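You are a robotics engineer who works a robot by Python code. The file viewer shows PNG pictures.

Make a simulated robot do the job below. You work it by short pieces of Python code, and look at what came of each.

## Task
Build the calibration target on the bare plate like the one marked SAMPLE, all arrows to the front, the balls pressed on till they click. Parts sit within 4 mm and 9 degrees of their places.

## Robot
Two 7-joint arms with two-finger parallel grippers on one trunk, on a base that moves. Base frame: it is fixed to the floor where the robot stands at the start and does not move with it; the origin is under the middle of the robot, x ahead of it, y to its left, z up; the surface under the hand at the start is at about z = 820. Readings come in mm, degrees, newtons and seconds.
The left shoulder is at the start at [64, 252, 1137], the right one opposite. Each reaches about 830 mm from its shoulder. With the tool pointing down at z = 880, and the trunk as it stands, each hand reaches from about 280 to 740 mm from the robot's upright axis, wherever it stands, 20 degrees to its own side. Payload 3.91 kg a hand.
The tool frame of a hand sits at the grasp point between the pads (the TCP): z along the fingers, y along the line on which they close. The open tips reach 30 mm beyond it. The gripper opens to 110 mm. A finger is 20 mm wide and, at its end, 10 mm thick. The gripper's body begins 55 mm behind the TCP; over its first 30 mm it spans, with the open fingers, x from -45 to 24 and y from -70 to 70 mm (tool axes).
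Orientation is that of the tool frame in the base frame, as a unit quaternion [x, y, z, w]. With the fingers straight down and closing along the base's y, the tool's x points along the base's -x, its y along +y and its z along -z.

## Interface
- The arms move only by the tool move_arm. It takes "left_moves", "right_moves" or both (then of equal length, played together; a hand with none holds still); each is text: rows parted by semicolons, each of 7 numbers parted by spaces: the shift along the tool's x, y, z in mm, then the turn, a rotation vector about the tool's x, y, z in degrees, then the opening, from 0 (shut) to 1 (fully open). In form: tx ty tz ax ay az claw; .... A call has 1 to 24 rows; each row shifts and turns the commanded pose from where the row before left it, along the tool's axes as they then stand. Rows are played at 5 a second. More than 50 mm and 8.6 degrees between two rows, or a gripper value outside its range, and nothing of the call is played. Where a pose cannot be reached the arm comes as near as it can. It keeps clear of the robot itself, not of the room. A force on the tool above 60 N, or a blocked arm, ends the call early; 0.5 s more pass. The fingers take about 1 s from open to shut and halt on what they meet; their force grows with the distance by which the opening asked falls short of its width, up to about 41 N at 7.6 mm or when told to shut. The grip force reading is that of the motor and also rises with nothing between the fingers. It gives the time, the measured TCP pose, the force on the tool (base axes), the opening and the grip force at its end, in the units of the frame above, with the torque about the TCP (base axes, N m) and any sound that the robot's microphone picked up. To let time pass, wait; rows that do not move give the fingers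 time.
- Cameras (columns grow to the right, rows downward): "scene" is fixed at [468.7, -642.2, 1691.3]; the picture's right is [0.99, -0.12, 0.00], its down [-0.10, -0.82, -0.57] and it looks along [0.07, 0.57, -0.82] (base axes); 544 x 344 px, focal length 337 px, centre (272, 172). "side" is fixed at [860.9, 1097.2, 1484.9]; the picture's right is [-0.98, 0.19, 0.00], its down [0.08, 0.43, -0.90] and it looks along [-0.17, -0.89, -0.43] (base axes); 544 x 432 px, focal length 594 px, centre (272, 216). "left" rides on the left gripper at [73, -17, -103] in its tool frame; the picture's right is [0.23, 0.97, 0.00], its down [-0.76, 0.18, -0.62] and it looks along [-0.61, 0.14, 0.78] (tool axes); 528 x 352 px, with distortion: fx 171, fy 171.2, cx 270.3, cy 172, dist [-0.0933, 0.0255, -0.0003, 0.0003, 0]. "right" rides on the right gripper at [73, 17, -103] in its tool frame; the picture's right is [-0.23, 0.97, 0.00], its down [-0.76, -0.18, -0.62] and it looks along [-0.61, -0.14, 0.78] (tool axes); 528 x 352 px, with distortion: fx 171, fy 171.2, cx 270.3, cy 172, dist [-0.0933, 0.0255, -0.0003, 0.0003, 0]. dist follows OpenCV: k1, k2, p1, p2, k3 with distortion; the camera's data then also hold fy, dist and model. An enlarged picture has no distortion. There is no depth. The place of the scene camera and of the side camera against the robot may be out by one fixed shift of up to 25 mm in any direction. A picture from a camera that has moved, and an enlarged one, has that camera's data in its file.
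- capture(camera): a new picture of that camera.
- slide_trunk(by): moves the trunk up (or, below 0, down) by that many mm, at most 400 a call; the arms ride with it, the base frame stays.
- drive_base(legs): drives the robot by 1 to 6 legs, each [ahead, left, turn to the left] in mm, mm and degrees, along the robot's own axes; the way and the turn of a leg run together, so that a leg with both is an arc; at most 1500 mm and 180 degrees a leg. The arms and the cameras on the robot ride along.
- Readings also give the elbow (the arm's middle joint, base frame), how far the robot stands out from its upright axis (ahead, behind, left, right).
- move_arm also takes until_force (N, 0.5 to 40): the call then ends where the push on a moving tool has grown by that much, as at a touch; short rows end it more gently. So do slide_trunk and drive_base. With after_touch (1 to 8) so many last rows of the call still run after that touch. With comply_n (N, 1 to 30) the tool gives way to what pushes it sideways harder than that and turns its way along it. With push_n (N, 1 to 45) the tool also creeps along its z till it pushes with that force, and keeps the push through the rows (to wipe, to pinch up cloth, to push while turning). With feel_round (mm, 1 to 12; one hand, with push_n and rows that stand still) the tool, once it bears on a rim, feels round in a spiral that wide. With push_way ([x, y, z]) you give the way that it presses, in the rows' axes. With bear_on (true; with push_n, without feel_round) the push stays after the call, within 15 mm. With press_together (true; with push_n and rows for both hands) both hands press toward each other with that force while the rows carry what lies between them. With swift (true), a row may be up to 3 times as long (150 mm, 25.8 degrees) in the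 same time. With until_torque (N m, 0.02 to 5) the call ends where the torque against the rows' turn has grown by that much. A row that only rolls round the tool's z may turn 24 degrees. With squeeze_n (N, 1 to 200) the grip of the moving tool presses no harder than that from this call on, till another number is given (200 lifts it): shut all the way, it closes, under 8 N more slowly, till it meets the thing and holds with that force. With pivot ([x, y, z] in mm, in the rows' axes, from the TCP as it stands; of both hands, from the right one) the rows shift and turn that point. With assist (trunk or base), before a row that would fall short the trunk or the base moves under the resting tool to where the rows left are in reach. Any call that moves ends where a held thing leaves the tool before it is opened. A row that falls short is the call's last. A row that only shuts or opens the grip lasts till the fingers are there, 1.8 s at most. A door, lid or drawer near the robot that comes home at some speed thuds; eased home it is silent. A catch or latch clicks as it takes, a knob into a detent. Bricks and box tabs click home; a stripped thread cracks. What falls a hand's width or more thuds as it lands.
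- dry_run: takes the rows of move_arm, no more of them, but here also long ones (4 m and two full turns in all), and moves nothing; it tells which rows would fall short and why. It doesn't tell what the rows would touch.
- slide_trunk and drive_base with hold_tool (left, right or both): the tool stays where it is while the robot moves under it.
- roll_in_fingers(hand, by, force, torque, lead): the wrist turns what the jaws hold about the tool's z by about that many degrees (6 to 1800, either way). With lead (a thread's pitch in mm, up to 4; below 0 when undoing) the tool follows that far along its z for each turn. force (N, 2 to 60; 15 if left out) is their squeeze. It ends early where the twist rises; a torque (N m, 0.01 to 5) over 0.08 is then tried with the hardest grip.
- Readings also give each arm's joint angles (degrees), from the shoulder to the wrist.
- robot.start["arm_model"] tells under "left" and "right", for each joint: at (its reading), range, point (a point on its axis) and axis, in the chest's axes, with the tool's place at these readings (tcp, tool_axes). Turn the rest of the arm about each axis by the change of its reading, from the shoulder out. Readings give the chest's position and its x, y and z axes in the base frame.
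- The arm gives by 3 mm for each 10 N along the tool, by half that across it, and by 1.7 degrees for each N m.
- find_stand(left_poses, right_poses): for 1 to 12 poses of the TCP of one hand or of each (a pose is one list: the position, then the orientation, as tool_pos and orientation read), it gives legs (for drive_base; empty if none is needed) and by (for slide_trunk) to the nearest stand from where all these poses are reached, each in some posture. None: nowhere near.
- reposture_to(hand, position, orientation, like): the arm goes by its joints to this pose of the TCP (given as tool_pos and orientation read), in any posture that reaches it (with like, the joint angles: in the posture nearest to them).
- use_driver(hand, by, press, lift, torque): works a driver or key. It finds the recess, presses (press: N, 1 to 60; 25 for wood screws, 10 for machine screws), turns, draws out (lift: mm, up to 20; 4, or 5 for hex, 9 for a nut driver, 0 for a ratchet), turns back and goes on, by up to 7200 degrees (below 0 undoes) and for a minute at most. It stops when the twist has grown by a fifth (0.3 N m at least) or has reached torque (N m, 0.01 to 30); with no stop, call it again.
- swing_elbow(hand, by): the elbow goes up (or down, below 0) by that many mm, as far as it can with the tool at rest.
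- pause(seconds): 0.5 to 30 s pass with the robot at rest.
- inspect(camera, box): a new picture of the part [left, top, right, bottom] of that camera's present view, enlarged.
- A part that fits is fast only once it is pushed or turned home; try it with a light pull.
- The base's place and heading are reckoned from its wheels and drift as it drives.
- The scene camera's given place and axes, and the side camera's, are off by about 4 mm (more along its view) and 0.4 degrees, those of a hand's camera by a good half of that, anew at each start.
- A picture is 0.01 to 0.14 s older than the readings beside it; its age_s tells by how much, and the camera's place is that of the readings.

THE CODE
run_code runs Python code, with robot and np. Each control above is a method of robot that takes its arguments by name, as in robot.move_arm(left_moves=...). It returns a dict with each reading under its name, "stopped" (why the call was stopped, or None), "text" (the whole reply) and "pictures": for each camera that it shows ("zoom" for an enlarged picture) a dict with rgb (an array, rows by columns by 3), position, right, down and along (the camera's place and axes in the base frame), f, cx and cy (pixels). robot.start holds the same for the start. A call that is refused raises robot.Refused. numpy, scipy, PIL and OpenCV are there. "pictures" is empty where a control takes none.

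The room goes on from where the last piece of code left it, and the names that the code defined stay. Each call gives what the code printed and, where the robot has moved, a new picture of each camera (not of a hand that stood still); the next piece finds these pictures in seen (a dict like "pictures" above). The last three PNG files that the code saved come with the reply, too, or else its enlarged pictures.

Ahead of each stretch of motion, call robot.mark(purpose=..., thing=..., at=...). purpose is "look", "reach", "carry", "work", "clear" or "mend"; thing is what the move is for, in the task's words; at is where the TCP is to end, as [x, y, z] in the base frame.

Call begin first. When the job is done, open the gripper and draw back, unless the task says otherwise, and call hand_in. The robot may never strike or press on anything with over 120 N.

Request:
begin()

```text
The code runs in /workdir/runs/start0.
clock: 0.0
left_tool_pos: [429.1, -46.5, 1138.9]
left_orientation: [-0.001, 1.0, 0.0, 0.0]
left_contact_force: [-1.5, 0.0, 0.3]
left_moment: [-0.01, -0.01, -0.01]
left_finger_gap: 109.7
left_finger_force: 0.1
left_joint angles: [134.0, 4.0, -76.8, 85.9, -73.4, 105.0, -93.8]
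left_elbow: [379.0, 247.3, 1239.9]
right_tool_pos: [311.2, -389.1, 1094.1]
right_orientation: [0.001, 1.0, 0.0, 0.001]
right_contact_force: [-0.9, 0.7, 0.0]
right_moment: [0.0, 0.0, 0.01]
right_finger_gap: 110.0
right_finger_force: 0.0
right_joint angles: [36.4, 99.7, 16.8, 131.3, 115.1, -102.8, 44.8]
right_elbow: [80.3, -578.7, 1205.4]
trunk travel left (down, up): [-400.0, 114.0]
robot x, y, heading: [2.2, 0.6, -0.1]
stands out: [480.0, 291.0, 316.0, 653.0]
chest position: [45.7, 0.3, 1145.2]
chest axes: [[0.8926, 0.0, -0.4508], [0.0, 1.0, 0.0], [0.4508, 0.0, 0.8926]]
at 0 s; pictures: scene, right, left, side
```

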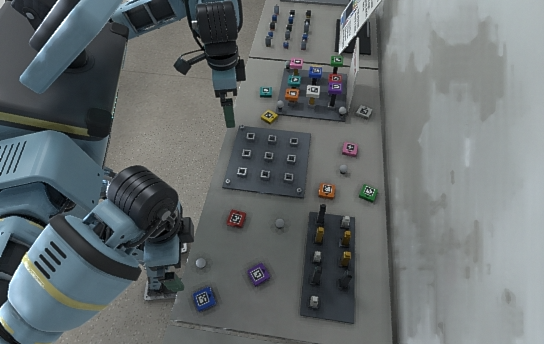

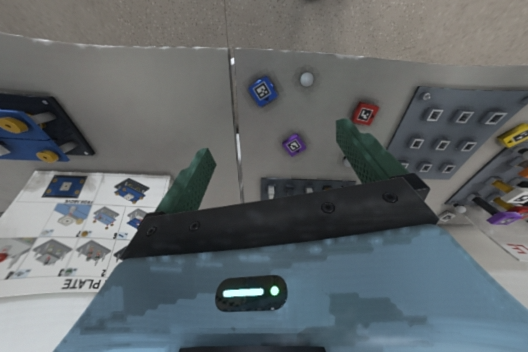

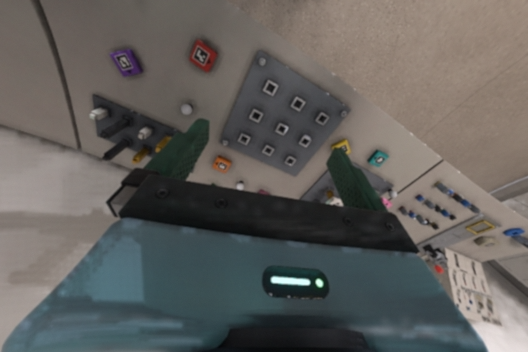

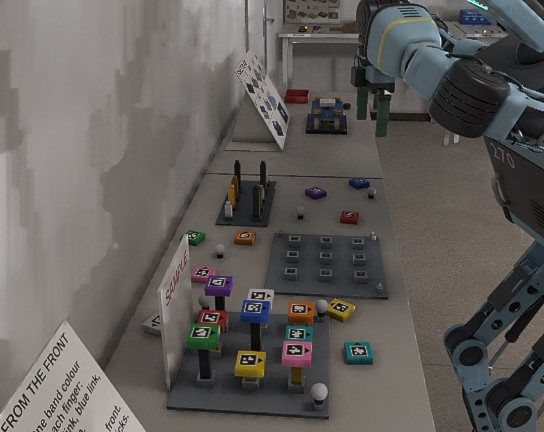

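```python
from PIL import Image
import cv2, json
def save(p,name,scale=1):
    im=Image.fromarray(np.asarray(p['rgb']).astype(np.uint8))
    if scale!=1: im=im.resize((int(im.width*scale),int(im.height*scale)),Image.LANCZOS)
    im.save(name)
Z={}
def zoom(cam,box,name):
    r=robot.inspect(camera=cam,box=box)
    p=r['pictures']['zoom']
    Z[name]=p
    save(p,name+'.png')
    print(name,p['rgb'].shape,{k:v for k,v in p.items() if k!='rgb'})
    return p
print(robot.start.keys())
print(robot.start['text'] if 'text' in robot.start else '')
zoom('side',[150,230,350,430],'side_sample')
zoom('scene',[255,45,375,130],'scene_sample')
zoom('scene',[295,195,375,330],'scene_rack')
```

```text
dict_keys(['stopped', 'text', 'clock', 'left_tool_pos', 'left_orientation', 'left_contact_force', 'left_moment', 'left_finger_gap', 'left_finger_force', 'left_joint angles', 'left_elbow', 'right_tool_pos', 'right_orientation', 'right_contact_force', 'right_moment', 'right_finger_gap', 'right_finger_force', 'right_joint angles', 'right_elbow', 'trunk travel left (down, up)', 'robot x, y, heading', 'stands out', 'chest position', 'chest axes', 'pictures', 'arm_model'])
clock: 0.0
left_tool_pos: [429.1, -46.5, 1138.9]
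left_orientation: [-0.001, 1.0, 0.0, 0.0]
left_contact_force: [-1.5, 0.0, 0.3]
left_moment: [-0.01, -0.01, -0.01]
left_finger_gap: 109.7
left_finger_force: 0.1
left_joint angles: [134.0, 4.0, -76.8, 85.9, -73.4, 105.0, -93.8]
left_elbow: [379.0, 247.3, 1239.9]
right_tool_pos: [311.2, -389.1, 1094.1]
right_orientation: [0.001, 1.0, 0.0, 0.001]
right_contact_force: [-0.9, 0.7, 0.0]
right_moment: [0.0, 0.0, 0.01]
right_finger_gap: 110.0
right_finger_force: 0.0
right_joint angles: [36.4, 99.7, 16.8, 131.3, 115.1, -102.8, 44.8]
right_elbow: [80.3, -578.7, 1205.4]
trunk travel left (down, up): [-400.0, 114.0]
robot x, y, heading: [2.2, 0.6, -0.1]
stands out: [480.0, 291.0, 316.0, 653.0]
chest position: [45.7, 0.3, 1145.2]
chest axes: [[0.8926, 0.0, -0.4508], [0.0, 1.0, 0.0], [0.4508, 0.0, 0.8926]]
side_sample (432, 544, 3) {'position': array([ 860.9, 1097.2, 1484.9]), 'right': array([-0.9826,  0.1858,  0.    ]), 'down': array([ 0.0807,  0.4265, -0.9009]), 'along': array([-0.1674, -0.8852, -0.4341]), 'f': 1281.9, 'cx': 319.5, 'cy': -30.2, 'age_s': 0.099}
scene_sample (344, 544, 3) {'position': array([ 468.7, -642.2, 1691.3]), 'right': array([ 0.9922, -0.1249,  0.    ]), 'down': array([-0.1027, -0.8155, -0.5696]), 'along': array([ 0.0711,  0.5651, -0.8219]), 'f': 1362.2, 'cx': 98.0, 'cy': 514.0, 'age_s': 0.088}
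scene_rack (344, 544, 3) {'position': array([ 468.7, -642.2, 1691.3]), 'right': array([ 0.9922, -0.1249,  0.    ]), 'down': array([-0.1027, -0.8155, -0.5696]), 'along': array([ 0.0711,  0.5651, -0.8219]), 'f': 857.7, 'cx': 111.5, 'cy': -58.6, 'age_s': 0.088}
at 0 s; pictures: side_sample.png, scene_sample.png, scene_rack.png
```

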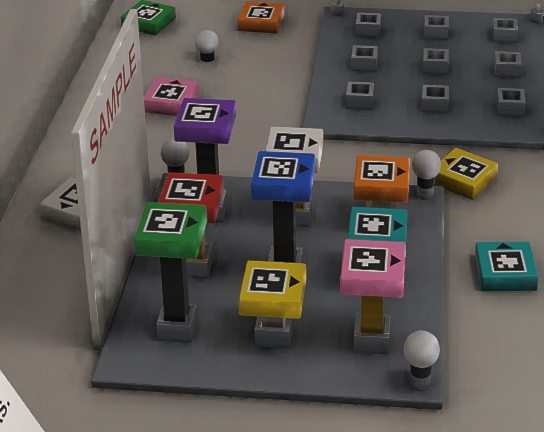

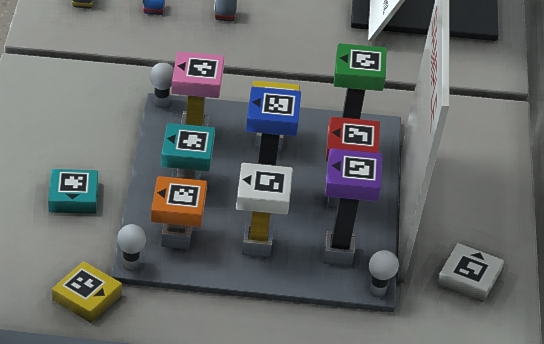

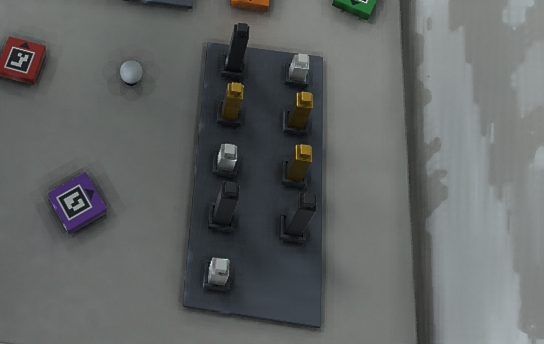

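```python
zoom('side',[175,265,275,345],'s1')
zoom('side',[240,275,340,355],'s2')
zoom('side',[170,320,270,400],'s3')
```

```text
s1 (432, 544, 3) {'position': array([ 860.9, 1097.2, 1484.9]), 'right': array([-0.9826,  0.1858,  0.    ]), 'down': array([ 0.0807,  0.4265, -0.9009]), 'along': array([-0.1674, -0.8852, -0.4341]), 'f': 3204.7, 'cx': 525.8, 'cy': -264.6, 'age_s': 0.099}
s2 (432, 544, 3) {'position': array([ 860.9, 1097.2, 1484.9]), 'right': array([-0.9826,  0.1858,  0.    ]), 'down': array([ 0.0807,  0.4265, -0.9009]), 'along': array([-0.1674, -0.8852, -0.4341]), 'f': 3204.7, 'cx': 174.8, 'cy': -318.6, 'age_s': 0.099}
s3 (432, 544, 3) {'position': array([ 860.9, 1097.2, 1484.9]), 'right': array([-0.9826,  0.1858,  0.    ]), 'down': array([ 0.0807,  0.4265, -0.9009]), 'along': array([-0.1674, -0.8852, -0.4341]), 'f': 3204.7, 'cx': 552.8, 'cy': -561.6, 'age_s': 0.099}
at 0 s; pictures: s1.png, s2.png, s3.png
```

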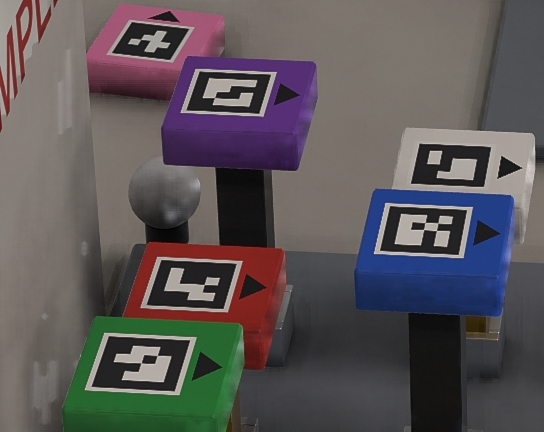

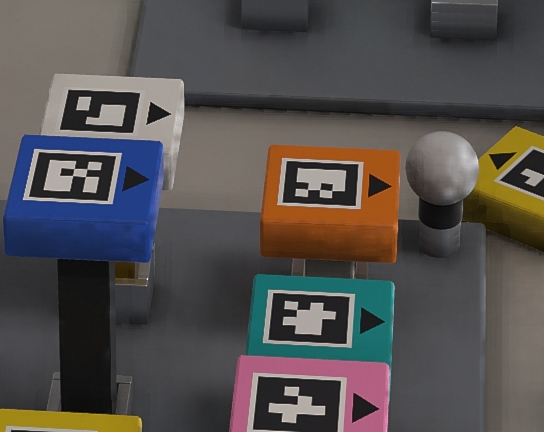

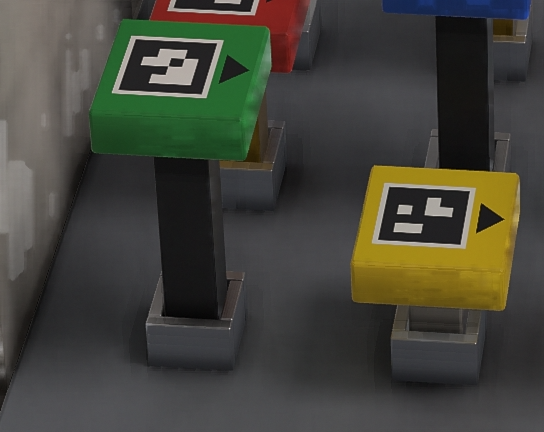

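```python
zoom('side',[245,330,345,410],'s4')
zoom('side',[205,150,295,230],'s5')
zoom('side',[265,215,395,305],'s6')
```

```text
s4 (432, 544, 3) {'position': array([ 860.9, 1097.2, 1484.9]), 'right': array([-0.9826,  0.1858,  0.    ]), 'down': array([ 0.0807,  0.4265, -0.9009]), 'along': array([-0.1674, -0.8852, -0.4341]), 'f': 3204.7, 'cx': 147.8, 'cy': -615.6, 'age_s': 0.099}
s5 (432, 544, 3) {'position': array([ 860.9, 1097.2, 1484.9]), 'right': array([-0.9826,  0.1858,  0.    ]), 'down': array([ 0.0807,  0.4265, -0.9009]), 'along': array([-0.1674, -0.8852, -0.4341]), 'f': 3204.7, 'cx': 390.8, 'cy': 356.4, 'age_s': 0.099}
s6 (432, 544, 3) {'position': array([ 860.9, 1097.2, 1484.9]), 'right': array([-0.9826,  0.1858,  0.    ]), 'down': array([ 0.0807,  0.4265, -0.9009]), 'along': array([-0.1674, -0.8852, -0.4341]), 'f': 2483.4, 'cx': 29.3, 'cy': 31.9, 'age_s': 0.099}
at 0 s; pictures: s4.png, s5.png, s6.png
```

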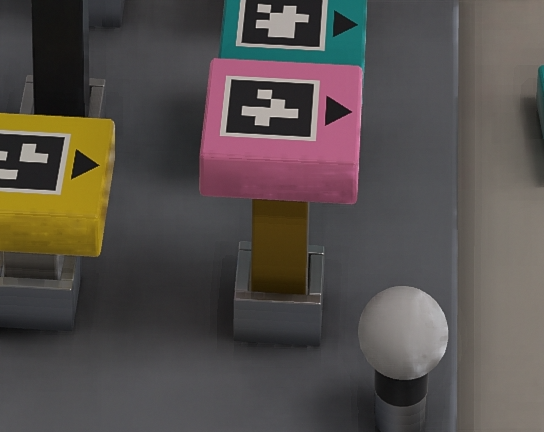

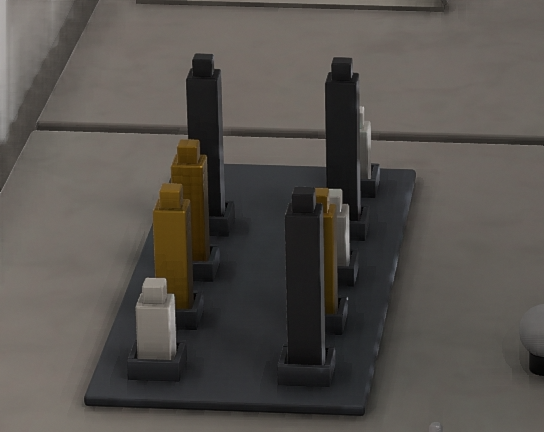

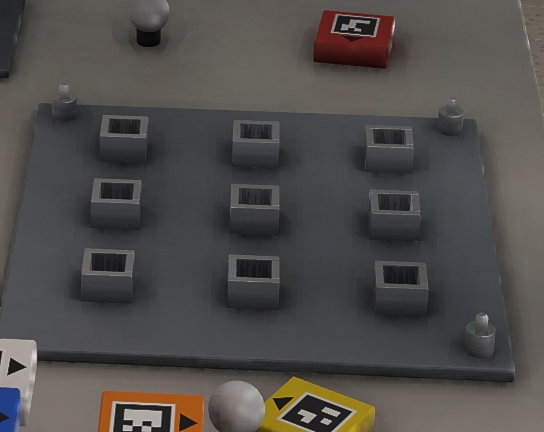

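```python
zoom('scene',[270,55,360,122],'c1')
zoom('scene',[215,120,320,200],'c2')
zoom('scene',[290,200,380,258],'c3')
```

```text
c1 (344, 544, 3) {'position': array([ 468.7, -642.2, 1691.3]), 'right': array([ 0.9922, -0.1249,  0.    ]), 'down': array([-0.1027, -0.8155, -0.5696]), 'along': array([ 0.0711,  0.5651, -0.8219]), 'f': 1728.2, 'cx': 51.2, 'cy': 600.7, 'age_s': 0.088}
c2 (344, 544, 3) {'position': array([ 468.7, -642.2, 1691.3]), 'right': array([ 0.9922, -0.1249,  0.    ]), 'down': array([-0.1027, -0.8155, -0.5696]), 'along': array([ 0.0711,  0.5651, -0.8219]), 'f': 1447.3, 'cx': 291.4, 'cy': 223.6, 'age_s': 0.088}
c3 (344, 544, 3) {'position': array([ 468.7, -642.2, 1691.3]), 'right': array([ 0.9922, -0.1249,  0.    ]), 'down': array([-0.1027, -0.8155, -0.5696]), 'along': array([ 0.0711,  0.5651, -0.8219]), 'f': 1996.3, 'cx': -101.7, 'cy': -166.1, 'age_s': 0.088}
at 0 s; pictures: c1.png, c2.png, c3.png
```

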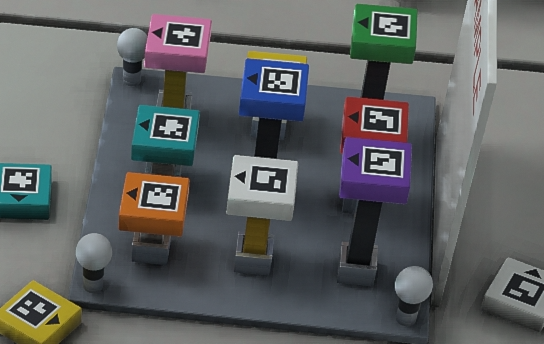

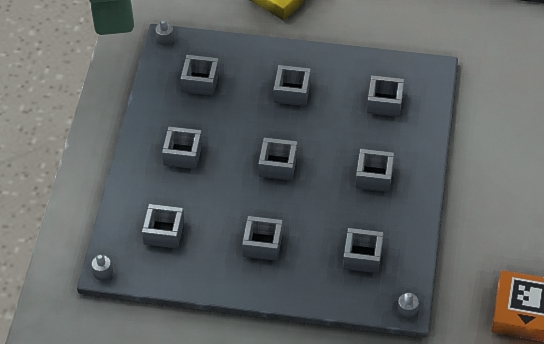

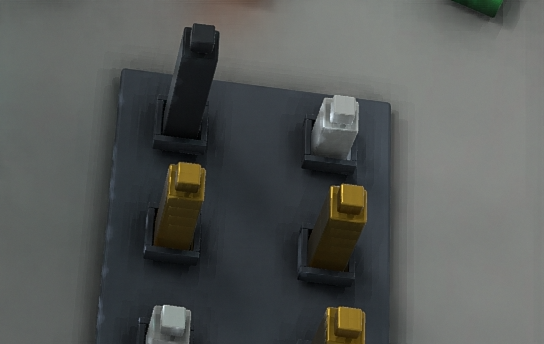

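```python
zoom('scene',[185,250,275,315],'c4')
zoom('scene',[215,195,305,253],'c5')
zoom('scene',[305,138,395,205],'c6')
```

```text
c4 (344, 544, 3) {'position': array([ 468.7, -642.2, 1691.3]), 'right': array([ 0.9922, -0.1249,  0.    ]), 'down': array([-0.1027, -0.8155, -0.5696]), 'along': array([ 0.0711,  0.5651, -0.8219]), 'f': 1781.3, 'cx': 494.3, 'cy': -412.8, 'age_s': 0.088}
c5 (344, 544, 3) {'position': array([ 468.7, -642.2, 1691.3]), 'right': array([ 0.9922, -0.1249,  0.    ]), 'down': array([-0.1027, -0.8155, -0.5696]), 'along': array([ 0.0711,  0.5651, -0.8219]), 'f': 1996.3, 'cx': 343.2, 'cy': -136.4, 'age_s': 0.088}
c6 (344, 544, 3) {'position': array([ 468.7, -642.2, 1691.3]), 'right': array([ 0.9922, -0.1249,  0.    ]), 'down': array([-0.1027, -0.8155, -0.5696]), 'along': array([ 0.0711,  0.5651, -0.8219]), 'f': 1728.2, 'cx': -128.5, 'cy': 174.6, 'age_s': 0.088}
at 0 s; pictures: c4.png, c5.png, c6.png
```

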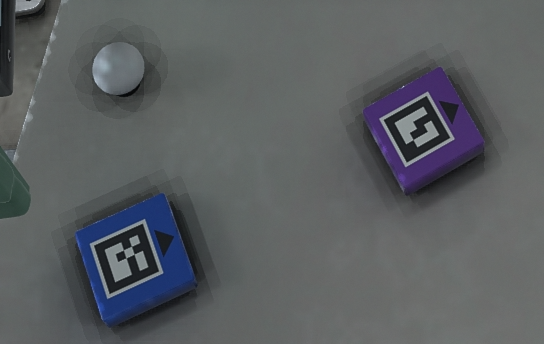

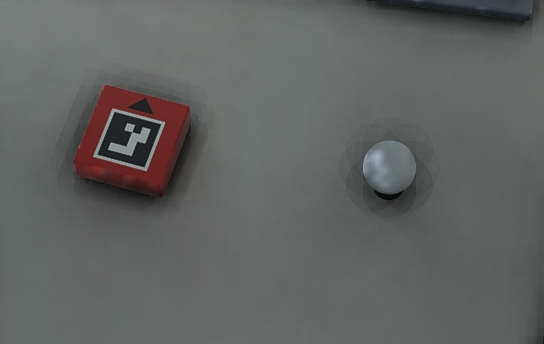

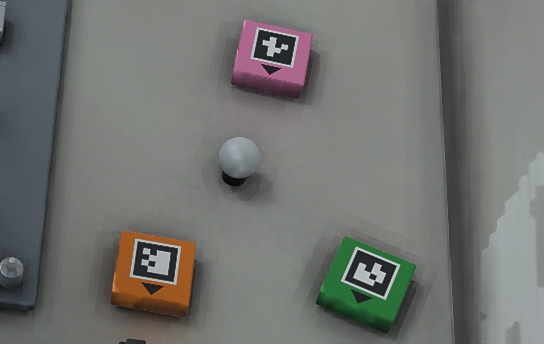

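```python
zoom('scene',[235,78,325,135],'c7')
zoom('scene',[320,85,410,142],'c8')
zoom('scene',[285,250,385,325],'c9')
```

```text
c7 (344, 544, 3) {'position': array([ 468.7, -642.2, 1691.3]), 'right': array([ 0.9922, -0.1249,  0.    ]), 'down': array([-0.1027, -0.8155, -0.5696]), 'along': array([ 0.0711,  0.5651, -0.8219]), 'f': 2031.4, 'cx': 223.7, 'cy': 567.3, 'age_s': 0.088}
c8 (344, 544, 3) {'position': array([ 468.7, -642.2, 1691.3]), 'right': array([ 0.9922, -0.1249,  0.    ]), 'down': array([-0.1027, -0.8155, -0.5696]), 'along': array([ 0.0711,  0.5651, -0.8219]), 'f': 2031.4, 'cx': -289.3, 'cy': 525.1, 'age_s': 0.088}
c9 (344, 544, 3) {'position': array([ 468.7, -642.2, 1691.3]), 'right': array([ 0.9922, -0.1249,  0.    ]), 'down': array([-0.1027, -0.8155, -0.5696]), 'along': array([ 0.0711,  0.5651, -0.8219]), 'f': 1543.8, 'cx': -17.0, 'cy': -357.8, 'age_s': 0.088}
at 0 s; pictures: c7.png, c8.png, c9.png
```

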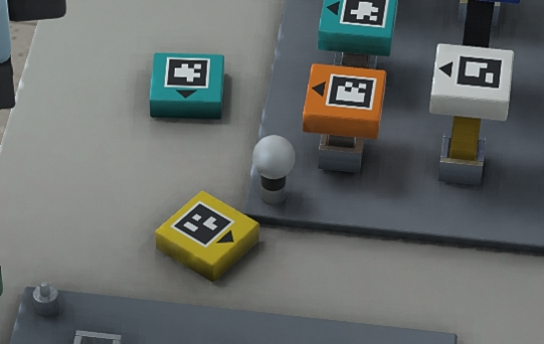

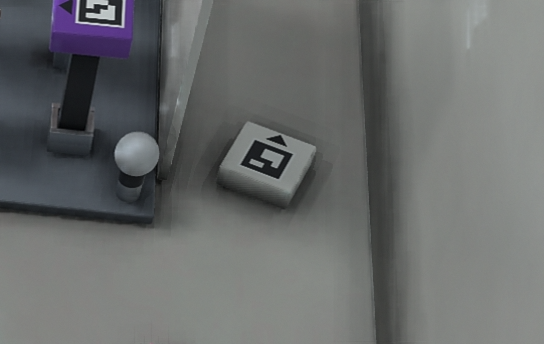

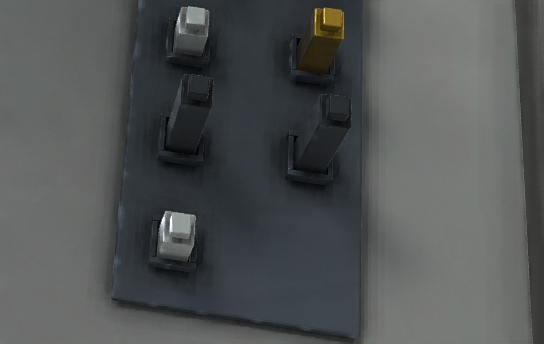

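```python
zoom('side',[290,165,380,237],'s7')
zoom('side',[170,218,260,290],'s8')
zoom('side',[300,290,390,372],'s9')
```

```text
s7 (432, 544, 3) {'position': array([ 860.9, 1097.2, 1484.9]), 'right': array([-0.9826,  0.1858,  0.    ]), 'down': array([ 0.0807,  0.4265, -0.9009]), 'along': array([-0.1674, -0.8852, -0.4341]), 'f': 3560.7, 'cx': -106.0, 'cy': 306.0, 'age_s': 0.099}
s8 (432, 544, 3) {'position': array([ 860.9, 1097.2, 1484.9]), 'right': array([-0.9826,  0.1858,  0.    ]), 'down': array([ 0.0807,  0.4265, -0.9009]), 'along': array([-0.1674, -0.8852, -0.4341]), 'f': 3560.7, 'cx': 614.0, 'cy': -12.0, 'age_s': 0.099}
s9 (432, 544, 3) {'position': array([ 860.9, 1097.2, 1484.9]), 'right': array([-0.9826,  0.1858,  0.    ]), 'down': array([ 0.0807,  0.4265, -0.9009]), 'along': array([-0.1674, -0.8852, -0.4341]), 'f': 3126.5, 'cx': -112.6, 'cy': -389.9, 'age_s': 0.099}
at 0 s; pictures: s7.png, s8.png, s9.png
```

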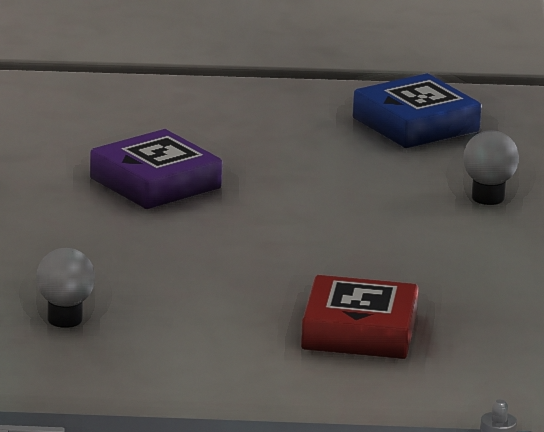

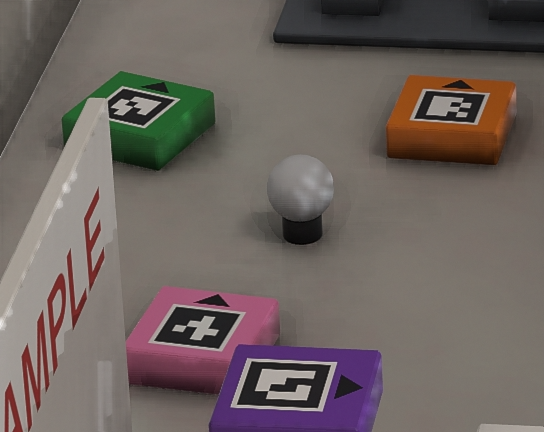

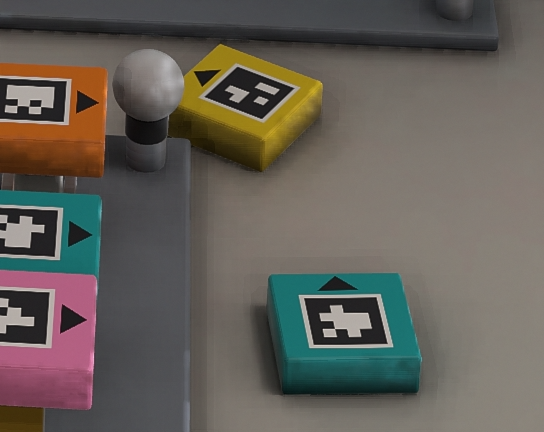

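```python
np.set_printoptions(precision=2,suppress=True,linewidth=160)
def ray(p,u,v):
    if 'dist' in p and p['dist'] is not None and np.any(np.asarray(p['dist'])!=0):
        K=np.array([[p['f'],0,p['cx']],[0,p.get('fy',p['f']),p['cy']],[0,0,1.]])
        xy=cv2.undistortPointsIter(np.array([[[u,v]]],float),K,np.asarray(p['dist'],float),None,None,(3,100,1e-9))[0,0]
        x,y=xy
    else:
        x=(u-p['cx'])/p['f']; y=(v-p['cy'])/p.get('fy',p['f'])
    d=np.asarray(p['along'])+x*np.asarray(p['right'])+y*np.asarray(p['down'])
    return np.asarray(p['position'],float),d/np.linalg.norm(d)
def tri(*obs):
    A=np.zeros((3,3));b=np.zeros(3);rs=[]
    for n,u,v in obs:
        p=Z[n] if isinstance(n,str) else n
        o,d=ray(p,u,v);M=np.eye(3)-np.outer(d,d);A+=M;b+=M@o;rs.append((o,M))
    X=np.linalg.solve(A,b)
    return X,[float(np.linalg.norm(M@(X-o))) for o,M in rs]
def onz(n,u,v,z):
    p=Z[n] if isinstance(n,str) else n
    o,d=ray(p,u,v);return o+d*(z-o[2])/d[2]
def proj(n,X):
    p=Z[n] if isinstance(n,str) else n
    X=np.atleast_2d(np.asarray(X,float))-np.asarray(p['position'])
    z=X@np.asarray(p['along']);x=X@np.asarray(p['right'])/z;y=X@np.asarray(p['down'])/z
    if 'dist' in p and p['dist'] is not None:
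        k1,k2,p1,p2,k3=p['dist'];r2=x*x+y*y;g=1+k1*r2+k2*r2*r2+k3*r2**3
        x,y=x*g+2*p1*x*y+p2*(r2+2*x*x),y*g+p1*(r2+2*y*y)+2*p2*x*y
    return np.stack([p['cx']+p['f']*x,p['cy']+p.get('fy',p['f'])*y],-1).squeeze()
c=[(199,68),(292,79),(386,89),(182,141),(278,152),(375,163),(163,219),(262,230),(364,242),(165,24),(101,259),(409,295)]
s=[(401,273),(254,267),(108,261),(395,201),(255,195),(117,190),(389,136),(256,130),(125,125),(482,316),(452,101),(64,87)]
for a,b in zip(c,s): print(tri(('c2',*a),('s6',*b)))
print('plate corners top')
for a,b in [((151,24),(513,373)),((78,289),(476,120)),((429,331),(39,104))]: print(tri(('c2',*a),('s6',*b)))
print('sample tags (marker centre)')
for n,a,b in [('purple',(382,160),('s1',228,93)),('white',(269,178),('s1',451,165)),('orange',(161,194),('s2',320,183)),('red',(381,119),('s1',189,284)),('blue',(280,80),('s1',426,230)),('teal',(172,127),('s2',310,318)),('green',(388,24),('s3',168,67)),('pink',(184,35),('s4',270,108))]:
    print(n,tri(('c1',*a),b))
print('balls')
print(tri(('c4',118,68),('s7',491,157)));print(tri(('c5',389,167),('s7',66,277)));print(tri(('c6',240,158),('s8',300,187)))
print('sample balls');print(tri(('c1',93,251),('s2',442,167)));print(tri(('c1',413,285),('s1',164,192)));print(tri(('c1',133,44),('s4',403,332)))
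print('loose tags')
for n,a,b in [('blue',('c4',126,258),('s7',424,94)),('purple',('c4',417,129),('s7',162,151)),('red',('c5',129,139),('s7',362,296)),('orange',('c6',155,261),('s8',450,106)),('green',('c6',371,272),('s8',137,107)),('pink',('c6',274,47),('s8',197,328)),('yellow',('c7',203,222),('s9',251,93)),('teal',('c7',187,72),('s9',346,321))]:
    print(n,tri(a,b))
print('posts')
for n,a,b in [('blk',('c3',203,33),('s5',304,193)),('wh',('c3',343,104),('s5',154,284)),('y',('c3',188,172),('s5',322,193)),('y',('c3',351,193),('s5',171,188)),('wh',('c9',195,14),('s5',334,194)),('y',('c9',328,16),('s5',189,145)),('blk',('c9',198,83),('s5',342,62)),('blk',('c9',338,103),('s5',203,58))]:
    print(n,tri(a,b))
```

```text
(array([487.05,  94.81, 844.1 ]), [2.7207414902306164, 2.7207414902306533])
(array([556.7 ,  74.91, 843.79]), [2.7077928590656355, 2.7077928590657088])
(array([626.56,  55.69, 843.94]), [2.5455054593293496, 2.5455054593294206])
(array([467.78,  25.56, 844.15]), [3.181196055856107, 3.1811960558559234])
(array([537.41,   5.91, 844.42]), [2.8906331540364785, 2.8906331540365753])
(array([606.86, -13.25, 844.32]), [2.755984664572998, 2.7559846645732007])
(array([448.5 , -43.29, 844.38]), [3.1973276982197394, 3.1973276982196683])
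(array([517.88, -62.51, 845.2 ]), [2.7417001221256694, 2.7417001221258586])
(array([587.58, -81.87, 845.33]), [3.2017748487670574, 3.20177484876719])
(array([463.61, 142.63, 845.74]), [3.720574250470021, 3.7205742504699977])
(array([402.58, -72.93, 846.21]), [3.6444573964164197, 3.6444573964163403])
(array([ 611.63, -130.33,  846.92]), [2.8049318682063213, 2.804931868206294])
plate corners top
(array([453.03, 162.77, 825.23]), [3.0359088362385047, 3.035908836238507])
(array([383.5 , -83.16, 826.94]), [3.9398743745600977, 3.9398743745601488])
(array([ 623.02, -149.17,  827.7 ]), [3.4420857550962127, 3.4420857550962323])
sample tags (marker centre)
purple (array([791.97, 204.2 , 926.8 ]), [1.1768664947293384, 1.1768664947293854])
white (array([722.46, 223.18, 902.68]), [1.8783430269561046, 1.8783430269562114])
orange (array([653.3 , 243.15, 878.87]), [2.450726008948, 2.4507260089483647])
red (array([811.87, 272.64, 901.93]), [0.8826588853888623, 0.882658885388977])
blue (array([741.44, 292.36, 926.31]), [1.8187239867999831, 1.8187239867998555])
teal (array([672.34, 311.55, 877.64]), [2.491366195087721, 2.4913661950876045])
green (array([830.41, 342.81, 925.68]), [0.27175247541777825, 0.27175247541753345])
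pink (array([691.86, 380.92, 901.15]), [1.9087501704648602, 1.9087501704646523])
balls
(array([ 320.3 , -317.39,  841.25]), [3.65219237443535, 3.6521923744353226])
(array([ 538.81, -231.09,  840.79]), [3.2429429313361093, 3.242942931336059])
(array([761.8 , -72.49, 840.11]), [2.553256838177362, 2.5532568381773397])
sample balls
(array([603.11, 214.43, 859.4 ]), [2.1042838392268277, 2.1042838392270298])
(array([812.23, 155.5 , 858.88]), [1.4717867403084899, 1.4717867403083809])
(array([664.24, 430.96, 858.14]), [1.794393298378837, 1.794393298378814])
loose tags
blue (array([ 322.41, -406.88,  836.33]), [3.88147914993009, 3.881479149930046])
purple (array([ 462.45, -364.24,  836.41]), [3.6177538006065695, 3.6177538006065144])
red (array([ 418.36, -198.45,  836.01]), [3.418685654304288, 3.4186856543043422])
orange (array([ 696.19, -134.92,  835.67]), [2.6395318921001008, 2.6395318921002526])
green (array([ 817.81, -158.18,  835.69]), [3.4367538080183246, 3.436753808018352])
pink (array([806.96,  12.87, 834.51]), [1.9828610797459818, 1.9828610797460637])
yellow (array([558.54, 191.94, 834.5 ]), [3.0092769168602094, 3.0092769168600557])
teal (array([564.57, 321.18, 833.43]), [2.5194711108803745, 2.5194711108802528])
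posts
blk (array([ 652.37, -233.44,  919.15]), [2.8820228585309815, 2.8820228585310494])
wh (array([ 719.92, -252.4 ,  871.07]), [2.5856715001422264, 2.5856715001423147])
y (array([ 636.14, -287.39,  895.69]), [3.8468788806730414, 3.846878880673064])
y (array([ 704.7 , -306.25,  895.94]), [2.821691079135267, 2.821691079135345])
wh (array([ 621.11, -341.15,  871.72]), [3.6807840511333016, 3.6807840511332084])
y (array([ 688.56, -360.15,  895.27]), [2.3381675676990836, 2.3381675676989926])
blk (array([ 606.68, -395.02,  920.04]), [3.0172014276210177, 3.0172014276209356])
blk (array([ 674.42, -414.03,  920.18]), [3.050303578808386, 3.0503035788080717])
at 0 s; pictures: none, as the robot has not moved
```

```python
am=robot.start['arm_model']
print(json.dumps(am,default=lambda o:np.asarray(o).tolist()))
for k,p in robot.start['pictures'].items(): print(k,{a:b for a,b in p.items() if a!='rgb'})
print('white tag',onz('c8',266,160,835))
# table edges
S=robot.start['pictures']['scene'];SD=robot.start['pictures']['side']
th=np.radians(-15.6);U=np.array([np.cos(th),np.sin(th),0]);V=np.array([-np.sin(th),np.cos(th),0]);O=np.array([537.4,5.9,0])
def uv(X): X=np.asarray(X)-O; return np.array([X@U,X@V,X[2]])
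for q in [(65,0),(15,160)]: print('front edge',uv(onz('c4',*q,820)))
for q in [(437,0),(455,340)]: print('back edge',uv(onz('c6',*q,820)))
print('white',uv(onz('c8',266,160,835)))
print('sign top near',tri(('scene_sample',443,103),('side_sample',134,12)))
print('sign top far', uv(onz('side_sample',80,130,985)))
zoom('scene',[335,30,395,125],'c10')
zoom('side',[130,290,220,362],'s10')
zoom('side',[340,60,430,150],'s11')
```

```text
{"left": {"at": [133.99, 3.97, -76.77, 85.9, -73.41, 104.98, -93.78], "range": [[-66.0, 170.0], [-23.0, 147.0], [-147.0, 147.0], [2.0, 144.0], [-164.0, 164.0], [-115.0, 115.0], [-172.0, 172.0]], "point": [[20.0, 182.0, 0.0], [20.0, 252.0, 0.0], [91.7, 258.9, 69.2], [255.5, 245.9, 236.9], [271.5, 155.3, 282.8], [259.2, -46.0, 337.2], [284.0, -46.0, 288.1]], "axis": [[0.0, -1.0, 0.0], [-0.6945, 0.0, 0.7194], [-0.7177, -0.0692, -0.6929], [0.6875, -0.2283, -0.6894], [0.0589, 0.9637, -0.2604], [0.8899, 0.0675, 0.451], [-0.4521, 0.0003, 0.892]], "slides": [false, false, false, false, false, false, false], "tcp": [345.1, -46.1, 167.7], "tool_axes": [[-0.892, -0.0016, -0.4521], [-0.0013, 1.0, -0.001], [0.4521, -0.0003, -0.892]]}, "right": {"at": [36.41, 99.66, 16.77, 131.32, 115.13, -102.78, 44.85], "range": [[-66.0, 170.0], [-23.0, 147.0], [-147.0, 147.0], [2.0, 144.0], [-164.0, 164.0], [-115.0, 115.0], [-172.0, 172.0]], "point": [[20.0, -182.0, 0.0], [20.0, -252.0, 0.0], [10.1, -350.4, 13.5], [4.9, -578.6, 68.9], [65.5, -532.3, 137.8], [173.6, -388.8, 244.2], [198.5, -388.8, 195.2]], "axis": [[0.0, -1.0, 0.0], [-0.8048, 0.0, -0.5936], [-0.0996, -0.9858, 0.1351], [-0.7924, 0.1607, 0.5884], [0.5177, 0.6872, 0.5096], [0.6285, -0.7096, 0.3184], [0.4516, -0.0004, -0.8922]], "slides": [false, false, false, false, false, false, false], "tcp": [259.4, -388.8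, 74.7], "tool_axes": [[-0.8922, 0.0009, -0.4516], [0.0009, 1.0, 0.0], [0.4516, -0.0004, -0.8922]]}}
scene {'position': array([ 468.7, -642.2, 1691.3]), 'right': array([ 0.99, -0.12,  0.  ]), 'down': array([-0.1 , -0.82, -0.57]), 'along': array([ 0.07,  0.57, -0.82]), 'f': 336.6, 'cx': 272.0, 'cy': 172.0, 'age_s': 0.088}
right {'position': array([ 238.2, -372.7, 1198.3]), 'right': array([ 0.23,  0.97, -0.  ]), 'down': array([ 0.76, -0.18,  0.62]), 'along': array([ 0.61, -0.14, -0.78]), 'f': 171.0, 'cx': 270.3, 'cy': 172.0, 'fy': 171.2, 'dist': array([-0.09,  0.03, -0.  ,  0.  ,  0.  ]), 'model': 'radial', 'age_s': 0.097}
left {'position': array([ 355.5,  -64.9, 1242.4]), 'right': array([-0.23,  0.97, -0.  ]), 'down': array([0.76, 0.18, 0.62]), 'along': array([ 0.61,  0.14, -0.78]), 'f': 171.0, 'cx': 270.3, 'cy': 172.0, 'fy': 171.2, 'dist': array([-0.09,  0.03, -0.  ,  0.  ,  0.  ]), 'model': 'radial', 'age_s': 0.096}
side {'position': array([ 860.9, 1097.2, 1484.9]), 'right': array([-0.98,  0.19,  0.  ]), 'down': array([ 0.08,  0.43, -0.9 ]), 'along': array([-0.17, -0.89, -0.43]), 'f': 593.5, 'cx': 272.0, 'cy': 216.0, 'age_s': 0.099}
white tag [898.06 164.12 835.  ]
front edge [-160.42 -332.45  820.  ]
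front edge [-161.45 -415.12  820.  ]
back edge [368.07 147.83 820.  ]
back edge [ 368.63 -110.76  820.  ]
white [304.83 249.38 835.  ]
sign top near (array([ 838.54,  175.53, 1009.27]), [0.8399393341009769, 0.8399393341010075])
sign top far [254.35 381.3  985.  ]
c10 (344, 544, 3) {'position': array([ 468.7, -642.2, 1691.3]), 'right': array([ 0.99, -0.12,  0.  ]), 'down': array([-0.1 , -0.82, -0.57]), 'along': array([ 0.07,  0.57, -0.82]), 'f': 1218.8, 'cx': -64.8, 'cy': 514.2, 'age_s': 0.088}
s10 (432, 544, 3) {'position': array([ 860.9, 1097.2, 1484.9]), 'right': array([-0.98,  0.19,  0.  ]), 'down': array([ 0.08,  0.43, -0.9 ]), 'along': array([-0.17, -0.89, -0.43]), 'f': 3560.7, 'cx': 854.0, 'cy': -444.0, 'age_s': 0.099}
s11 (432, 544, 3) {'position': array([ 860.9, 1097.2, 1484.9]), 'right': array([-0.98,  0.19,  0.  ]), 'down': array([ 0.08,  0.43, -0.9 ]), 'along': array([-0.17, -0.89, -0.43]), 'f': 2848.6, 'cx': -270.4, 'cy': 748.8, 'age_s': 0.099}
at 0 s; pictures: c10.png, s10.png, s11.png
```

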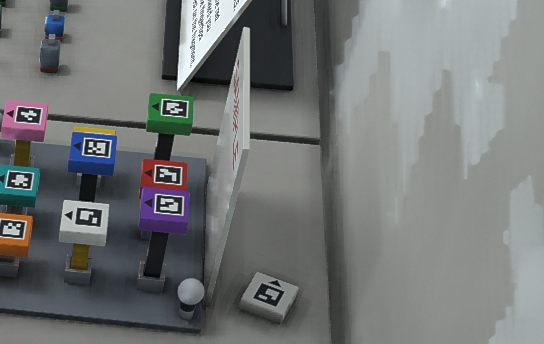

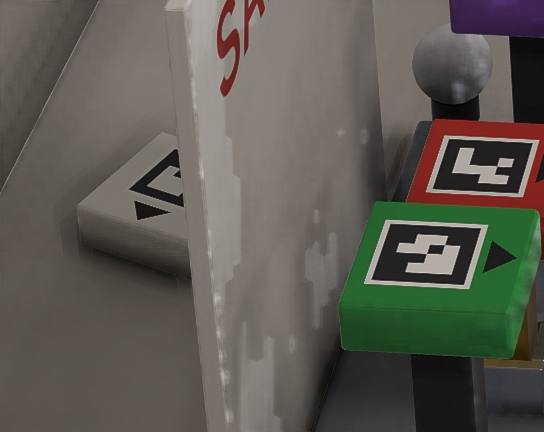

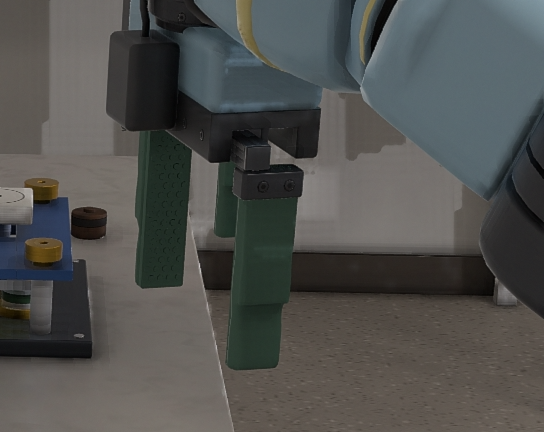

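```python
zoom('scene',[140,0,290,135],'h1')
zoom('scene',[100,160,240,310],'h2')
zoom('side',[330,0,480,145],'h3')
```

```text
h1 (344, 544, 3) {'position': array([ 468.7, -642.2, 1691.3]), 'right': array([ 0.99, -0.12,  0.  ]), 'down': array([-0.1 , -0.82, -0.57]), 'along': array([ 0.07,  0.57, -0.82]), 'f': 857.7, 'cx': 417.2, 'cy': 438.3, 'age_s': 0.088}
h2 (344, 544, 3) {'position': array([ 468.7, -642.2, 1691.3]), 'right': array([ 0.99, -0.12,  0.  ]), 'down': array([-0.1 , -0.82, -0.57]), 'along': array([ 0.07,  0.57, -0.82]), 'f': 771.9, 'cx': 505.9, 'cy': 27.5, 'age_s': 0.088}
h3 (432, 544, 3) {'position': array([ 860.9, 1097.2, 1484.9]), 'right': array([-0.98,  0.19,  0.  ]), 'down': array([ 0.08,  0.43, -0.9 ]), 'along': array([-0.17, -0.89, -0.43]), 'f': 1768.1, 'cx': -124.2, 'cy': 643.5, 'age_s': 0.099}
at 0 s; pictures: h1.png, h2.png, h3.png
```

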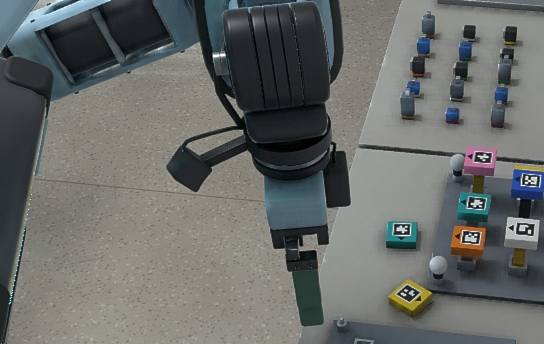

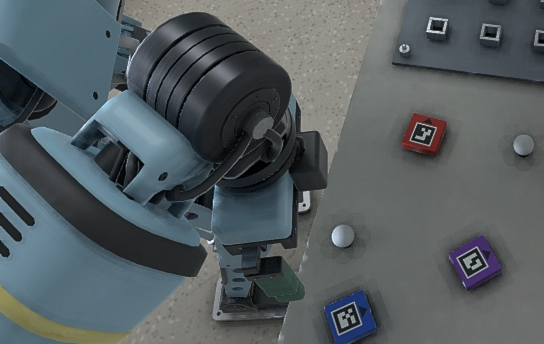

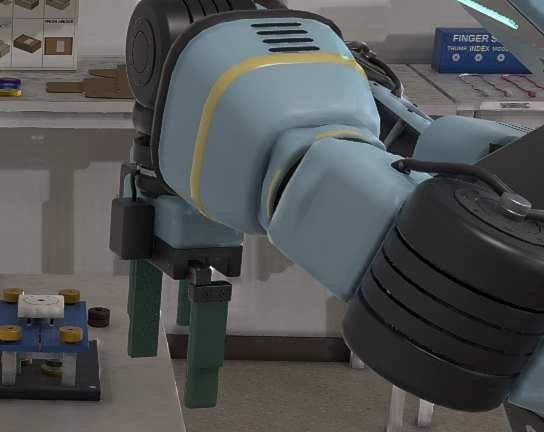

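```python
zoom('left',[150,40,400,210],'l1')
zoom('right',[150,40,400,220],'r1')
zoom('right',[340,60,528,240],'r2')
```

```text
l1 (354, 528, 3) {'position': array([ 355.5,  -64.9, 1242.4]), 'right': array([-0.23,  0.97, -0.  ]), 'down': array([0.76, 0.18, 0.62]), 'along': array([ 0.61,  0.14, -0.78]), 'f': 330.5, 'cx': 254.0, 'cy': 276.5, 'age_s': 0.096}
r1 (354, 528, 3) {'position': array([ 238.2, -372.7, 1198.3]), 'right': array([ 0.23,  0.97, -0.  ]), 'down': array([ 0.76, -0.18,  0.62]), 'along': array([ 0.61, -0.14, -0.78]), 'f': 312.4, 'cx': 254.6, 'cy': 261.3, 'age_s': 0.097}
r2 (354, 528, 3) {'position': array([ 238.2, -372.7, 1198.3]), 'right': array([ 0.23,  0.97, -0.  ]), 'down': array([ 0.76, -0.18,  0.62]), 'along': array([ 0.61, -0.14, -0.78]), 'f': 309.6, 'cx': -6.4, 'cy': 220.6, 'age_s': 0.097}
at 0 s; pictures: l1.png, r1.png, r2.png
```

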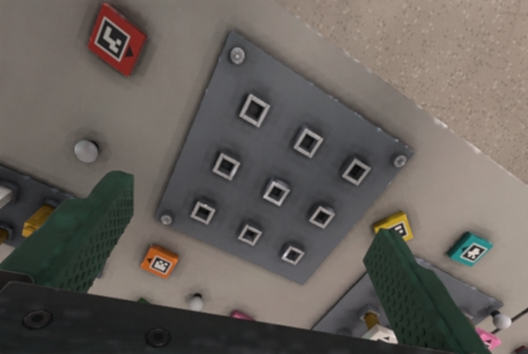

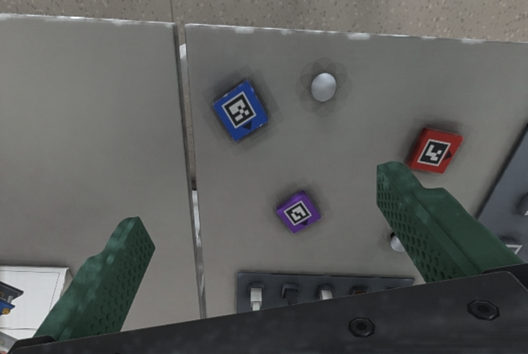

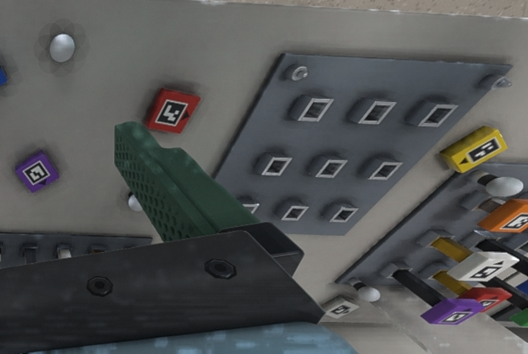

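```python
from scipy.spatial.transform import Rotation as Rot
def Ryaw(psi,lean=None):
    a=np.radians(psi)
    R=np.array([[-np.cos(a),-np.sin(a),0],[-np.sin(a),np.cos(a),0],[0,0,-1.]]).T
    return R
def pose(p,R): return [float(x) for x in p]+[float(x) for x in Rot.from_matrix(R).as_quat()]
print(Ryaw(0),Rot.from_matrix(Ryaw(0)).as_quat())
for L,Rr in [([pose([898,164,853],Ryaw(-15))],None),([pose([898,164,853],Ryaw(70))],None),(None,[pose([818,-158,853],Ryaw(-15))]),
  ([pose([898,164,853],Ryaw(70)),pose([565,321,853],Ryaw(-15)),pose([468,25,900],Ryaw(-15))],[pose([818,-158,853],Ryaw(-15)),pose([322,-407,853],Ryaw(-15)),pose([403,-73,880],Ryaw(-15)),pose([487,95,900],Ryaw(-15))])]:
    kw={}
    if L: kw['left_poses']=L
    if Rr: kw['right_poses']=Rr
    try: print(robot.find_stand(**kw)['text'])
    except Exception as e: print('ERR',e)
def ony(n,u,v,y):
    p=Z[n] if isinstance(n,str) else n
    o,d=ray(p,u,v);return o+d*(y-o[1])/d[1]
for q in [(445,345),(500,180),(525,245),(490,140),(480,400)]: print(q,ony(SD,*q,80))
zoom('side',[400,120,544,432],'trunk')
zoom('scene',[0,0,250,344],'trunk2')
zoom('scene',[360,40,544,260],'wall1')
```

```text
[[-1. -0.  0.]
 [-0.  1.  0.]
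 [ 0.  0. -1.]] [-0.  1.  0.  0.]
legs: [[300.0, 0.0, 0.0], [0.0, 0.0, -15.0]]
by: 0.0
legs: [[300.0, 0.0, 0.0], [0.0, 0.0, -15.0]]
by: 0.0
legs: [[225.0, 75.0, 0.0]]
by: -100.0
legs: None
by: None
(445, 345) [259.84  80.   617.07]
(500, 180) [ 194.91   80.   1025.23]
(525, 245) [106.48  80.   865.48]
(490, 140) [ 232.24   80.   1112.91]
(480, 400) [141.1   80.   429.93]
trunk (432, 544, 3) {'position': array([ 860.9, 1097.2, 1484.9]), 'right': array([-0.98,  0.19,  0.  ]), 'down': array([ 0.08,  0.43, -0.9 ]), 'along': array([-0.17, -0.89, -0.43]), 'f': 821.7, 'cx': 167.4, 'cy': 132.9, 'age_s': 0.099}
trunk2 (344, 544, 3) {'position': array([ 468.7, -642.2, 1691.3]), 'right': array([ 0.99, -0.12,  0.  ]), 'down': array([-0.1 , -0.82, -0.57]), 'along': array([ 0.07,  0.57, -0.82]), 'f': 336.6, 'cx': 272.0, 'cy': 172.0, 'age_s': 0.088}
wall1 (344, 544, 3) {'position': array([ 468.7, -642.2, 1691.3]), 'right': array([ 0.99, -0.12,  0.  ]), 'down': array([-0.1 , -0.82, -0.57]), 'along': array([ 0.07,  0.57, -0.82]), 'f': 526.3, 'cx': 118.7, 'cy': 206.4, 'age_s': 0.088}
at 0 s; pictures: scene, side, trunk.png, trunk2.png, wall1.png
```

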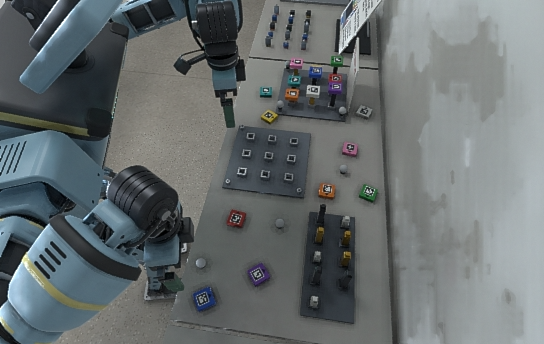

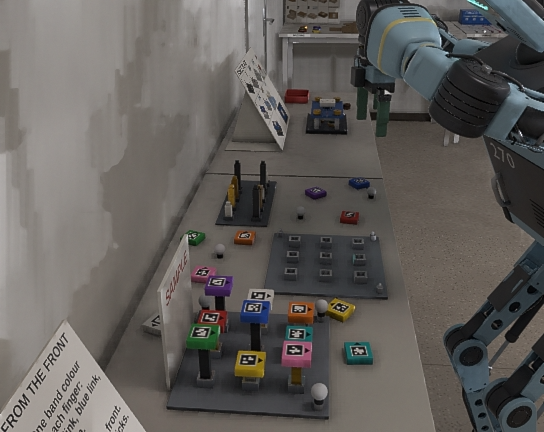

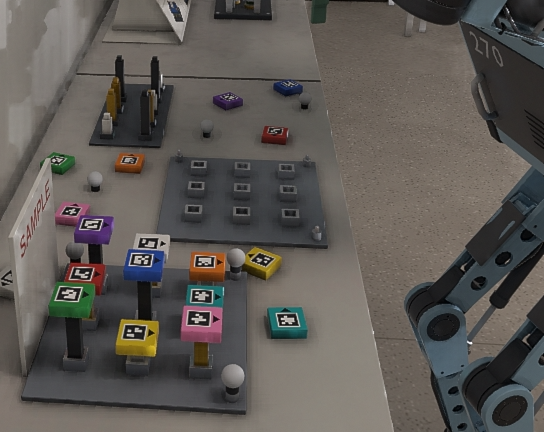

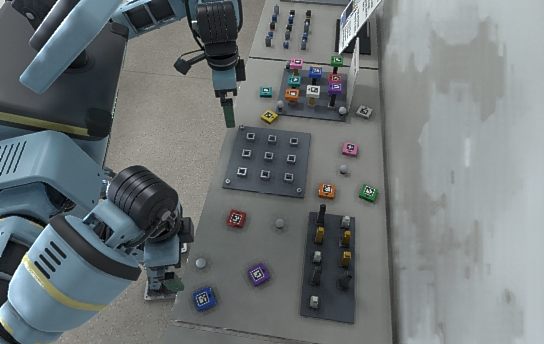

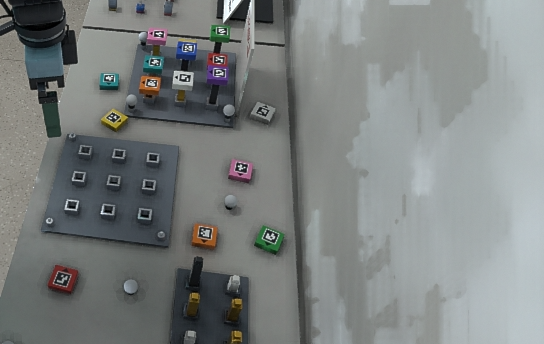

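```python
from scipy.optimize import least_squares
def rotv(ax,a):
    ax=np.asarray(ax,float);ax=ax/np.linalg.norm(ax)
    K=np.array([[0,-ax[2],ax[1]],[ax[2],0,-ax[0]],[-ax[1],ax[0],0]])
    return np.eye(3)+np.sin(a)*K+(1-np.cos(a))*K@K
def fk_chest(h,q):
    m=am[h];R=np.eye(3);t=np.zeros(3);pts=[];axs=[]
    for i in range(7):
        p=np.array(m['point'][i]);a=np.array(m['axis'][i])
        pts.append(R@p+t);axs.append(R@a)
        Ri=rotv(a,np.radians(q[i]-m['at'][i]))
        t=R@(p-Ri@p)+t;R=R@Ri
    return R@np.array(m['tcp'])+t,R@np.array(m['tool_axes']).T,np.array(pts),np.array(axs)
CH0=(np.array(robot.start['chest position']),np.array(robot.start['chest axes']).T)
def fk(h,q,ch=None):
    c,C=ch or CH0
    p,R,pts,axs=fk_chest(h,q)
    return C@p+c,C@R,pts@C.T+c,axs@C.T
for h in ['left','right']:
    p,R,pts,axs=fk(h,am[h]['at']);print(p,R,pts,sep='\n')
    q=list(am[h]['at'])
    for e in [2,10,20,30,40,50,144]:
        q[3]=e;_,_,pts,_=fk(h,q);print(e,np.linalg.norm(pts[5]-pts[1]),end='; ')
    print()
r=robot.dry_run(left_moves='-300 250 280 0 0 0 1');print(r)
```

```text
[ 429.34  -45.8  1139.32]
[[-1. -0.  0.]
 [-0.  1. -0.]
 [-0. -0. -1.]]
[[  63.55  182.3  1136.18]
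 [  63.55  252.3  1136.18]
 [ 158.75  259.2  1165.63]
 [ 380.55  246.2  1241.48]
 [ 415.53  155.6  1275.24]
 [ 429.07  -45.7  1329.34]
 [ 429.07  -45.7  1274.33]]
2 640.8879398304538; 10 642.7402793550879; 20 640.6596823254249; 30 633.7112022410396; 40 621.9479602589971; 50 605.4599160190727; 144 256.0300603618962; 
[ 310.92 -388.5  1094.94]
[[-1.  0.  0.]
 [ 0.  1. -0.]
 [-0. -0. -1.]]
[[  63.55 -181.7  1136.18]
 [  63.55 -251.7  1136.18]
 [  60.8  -350.1  1152.7 ]
 [  81.13 -578.3  1204.49]
 [ 166.29 -532.   1238.67]
 [ 310.74 -388.5  1284.91]
 [ 310.88 -388.5  1229.95]]
2 640.8329429114807; 10 642.6833920242567; 20 640.6005610507519; 30 633.6500333221513; 40 621.8849992506147; 50 605.3955086449364; 144 255.99016538185762; 
{'stopped': None, 'text': 'left hand would fall short: row 1 (row 1: the arm is stretched; short by 47.0 mm and 0.0 degrees; the last pose is in reach with the trunk moved by -150.0 mm; with assist the robot looks for a place from which the rows are in reach)', 'left hand would fall short': 'row 1 (row 1: the arm is stretched; short by 47.0 mm and 0.0 degrees; the last pose is in reach with the trunk moved by -150.0 mm; with assist the robot looks for a place from which the rows are in reach)', 'pictures': {}}
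at 0 s; pictures: scene, side
```

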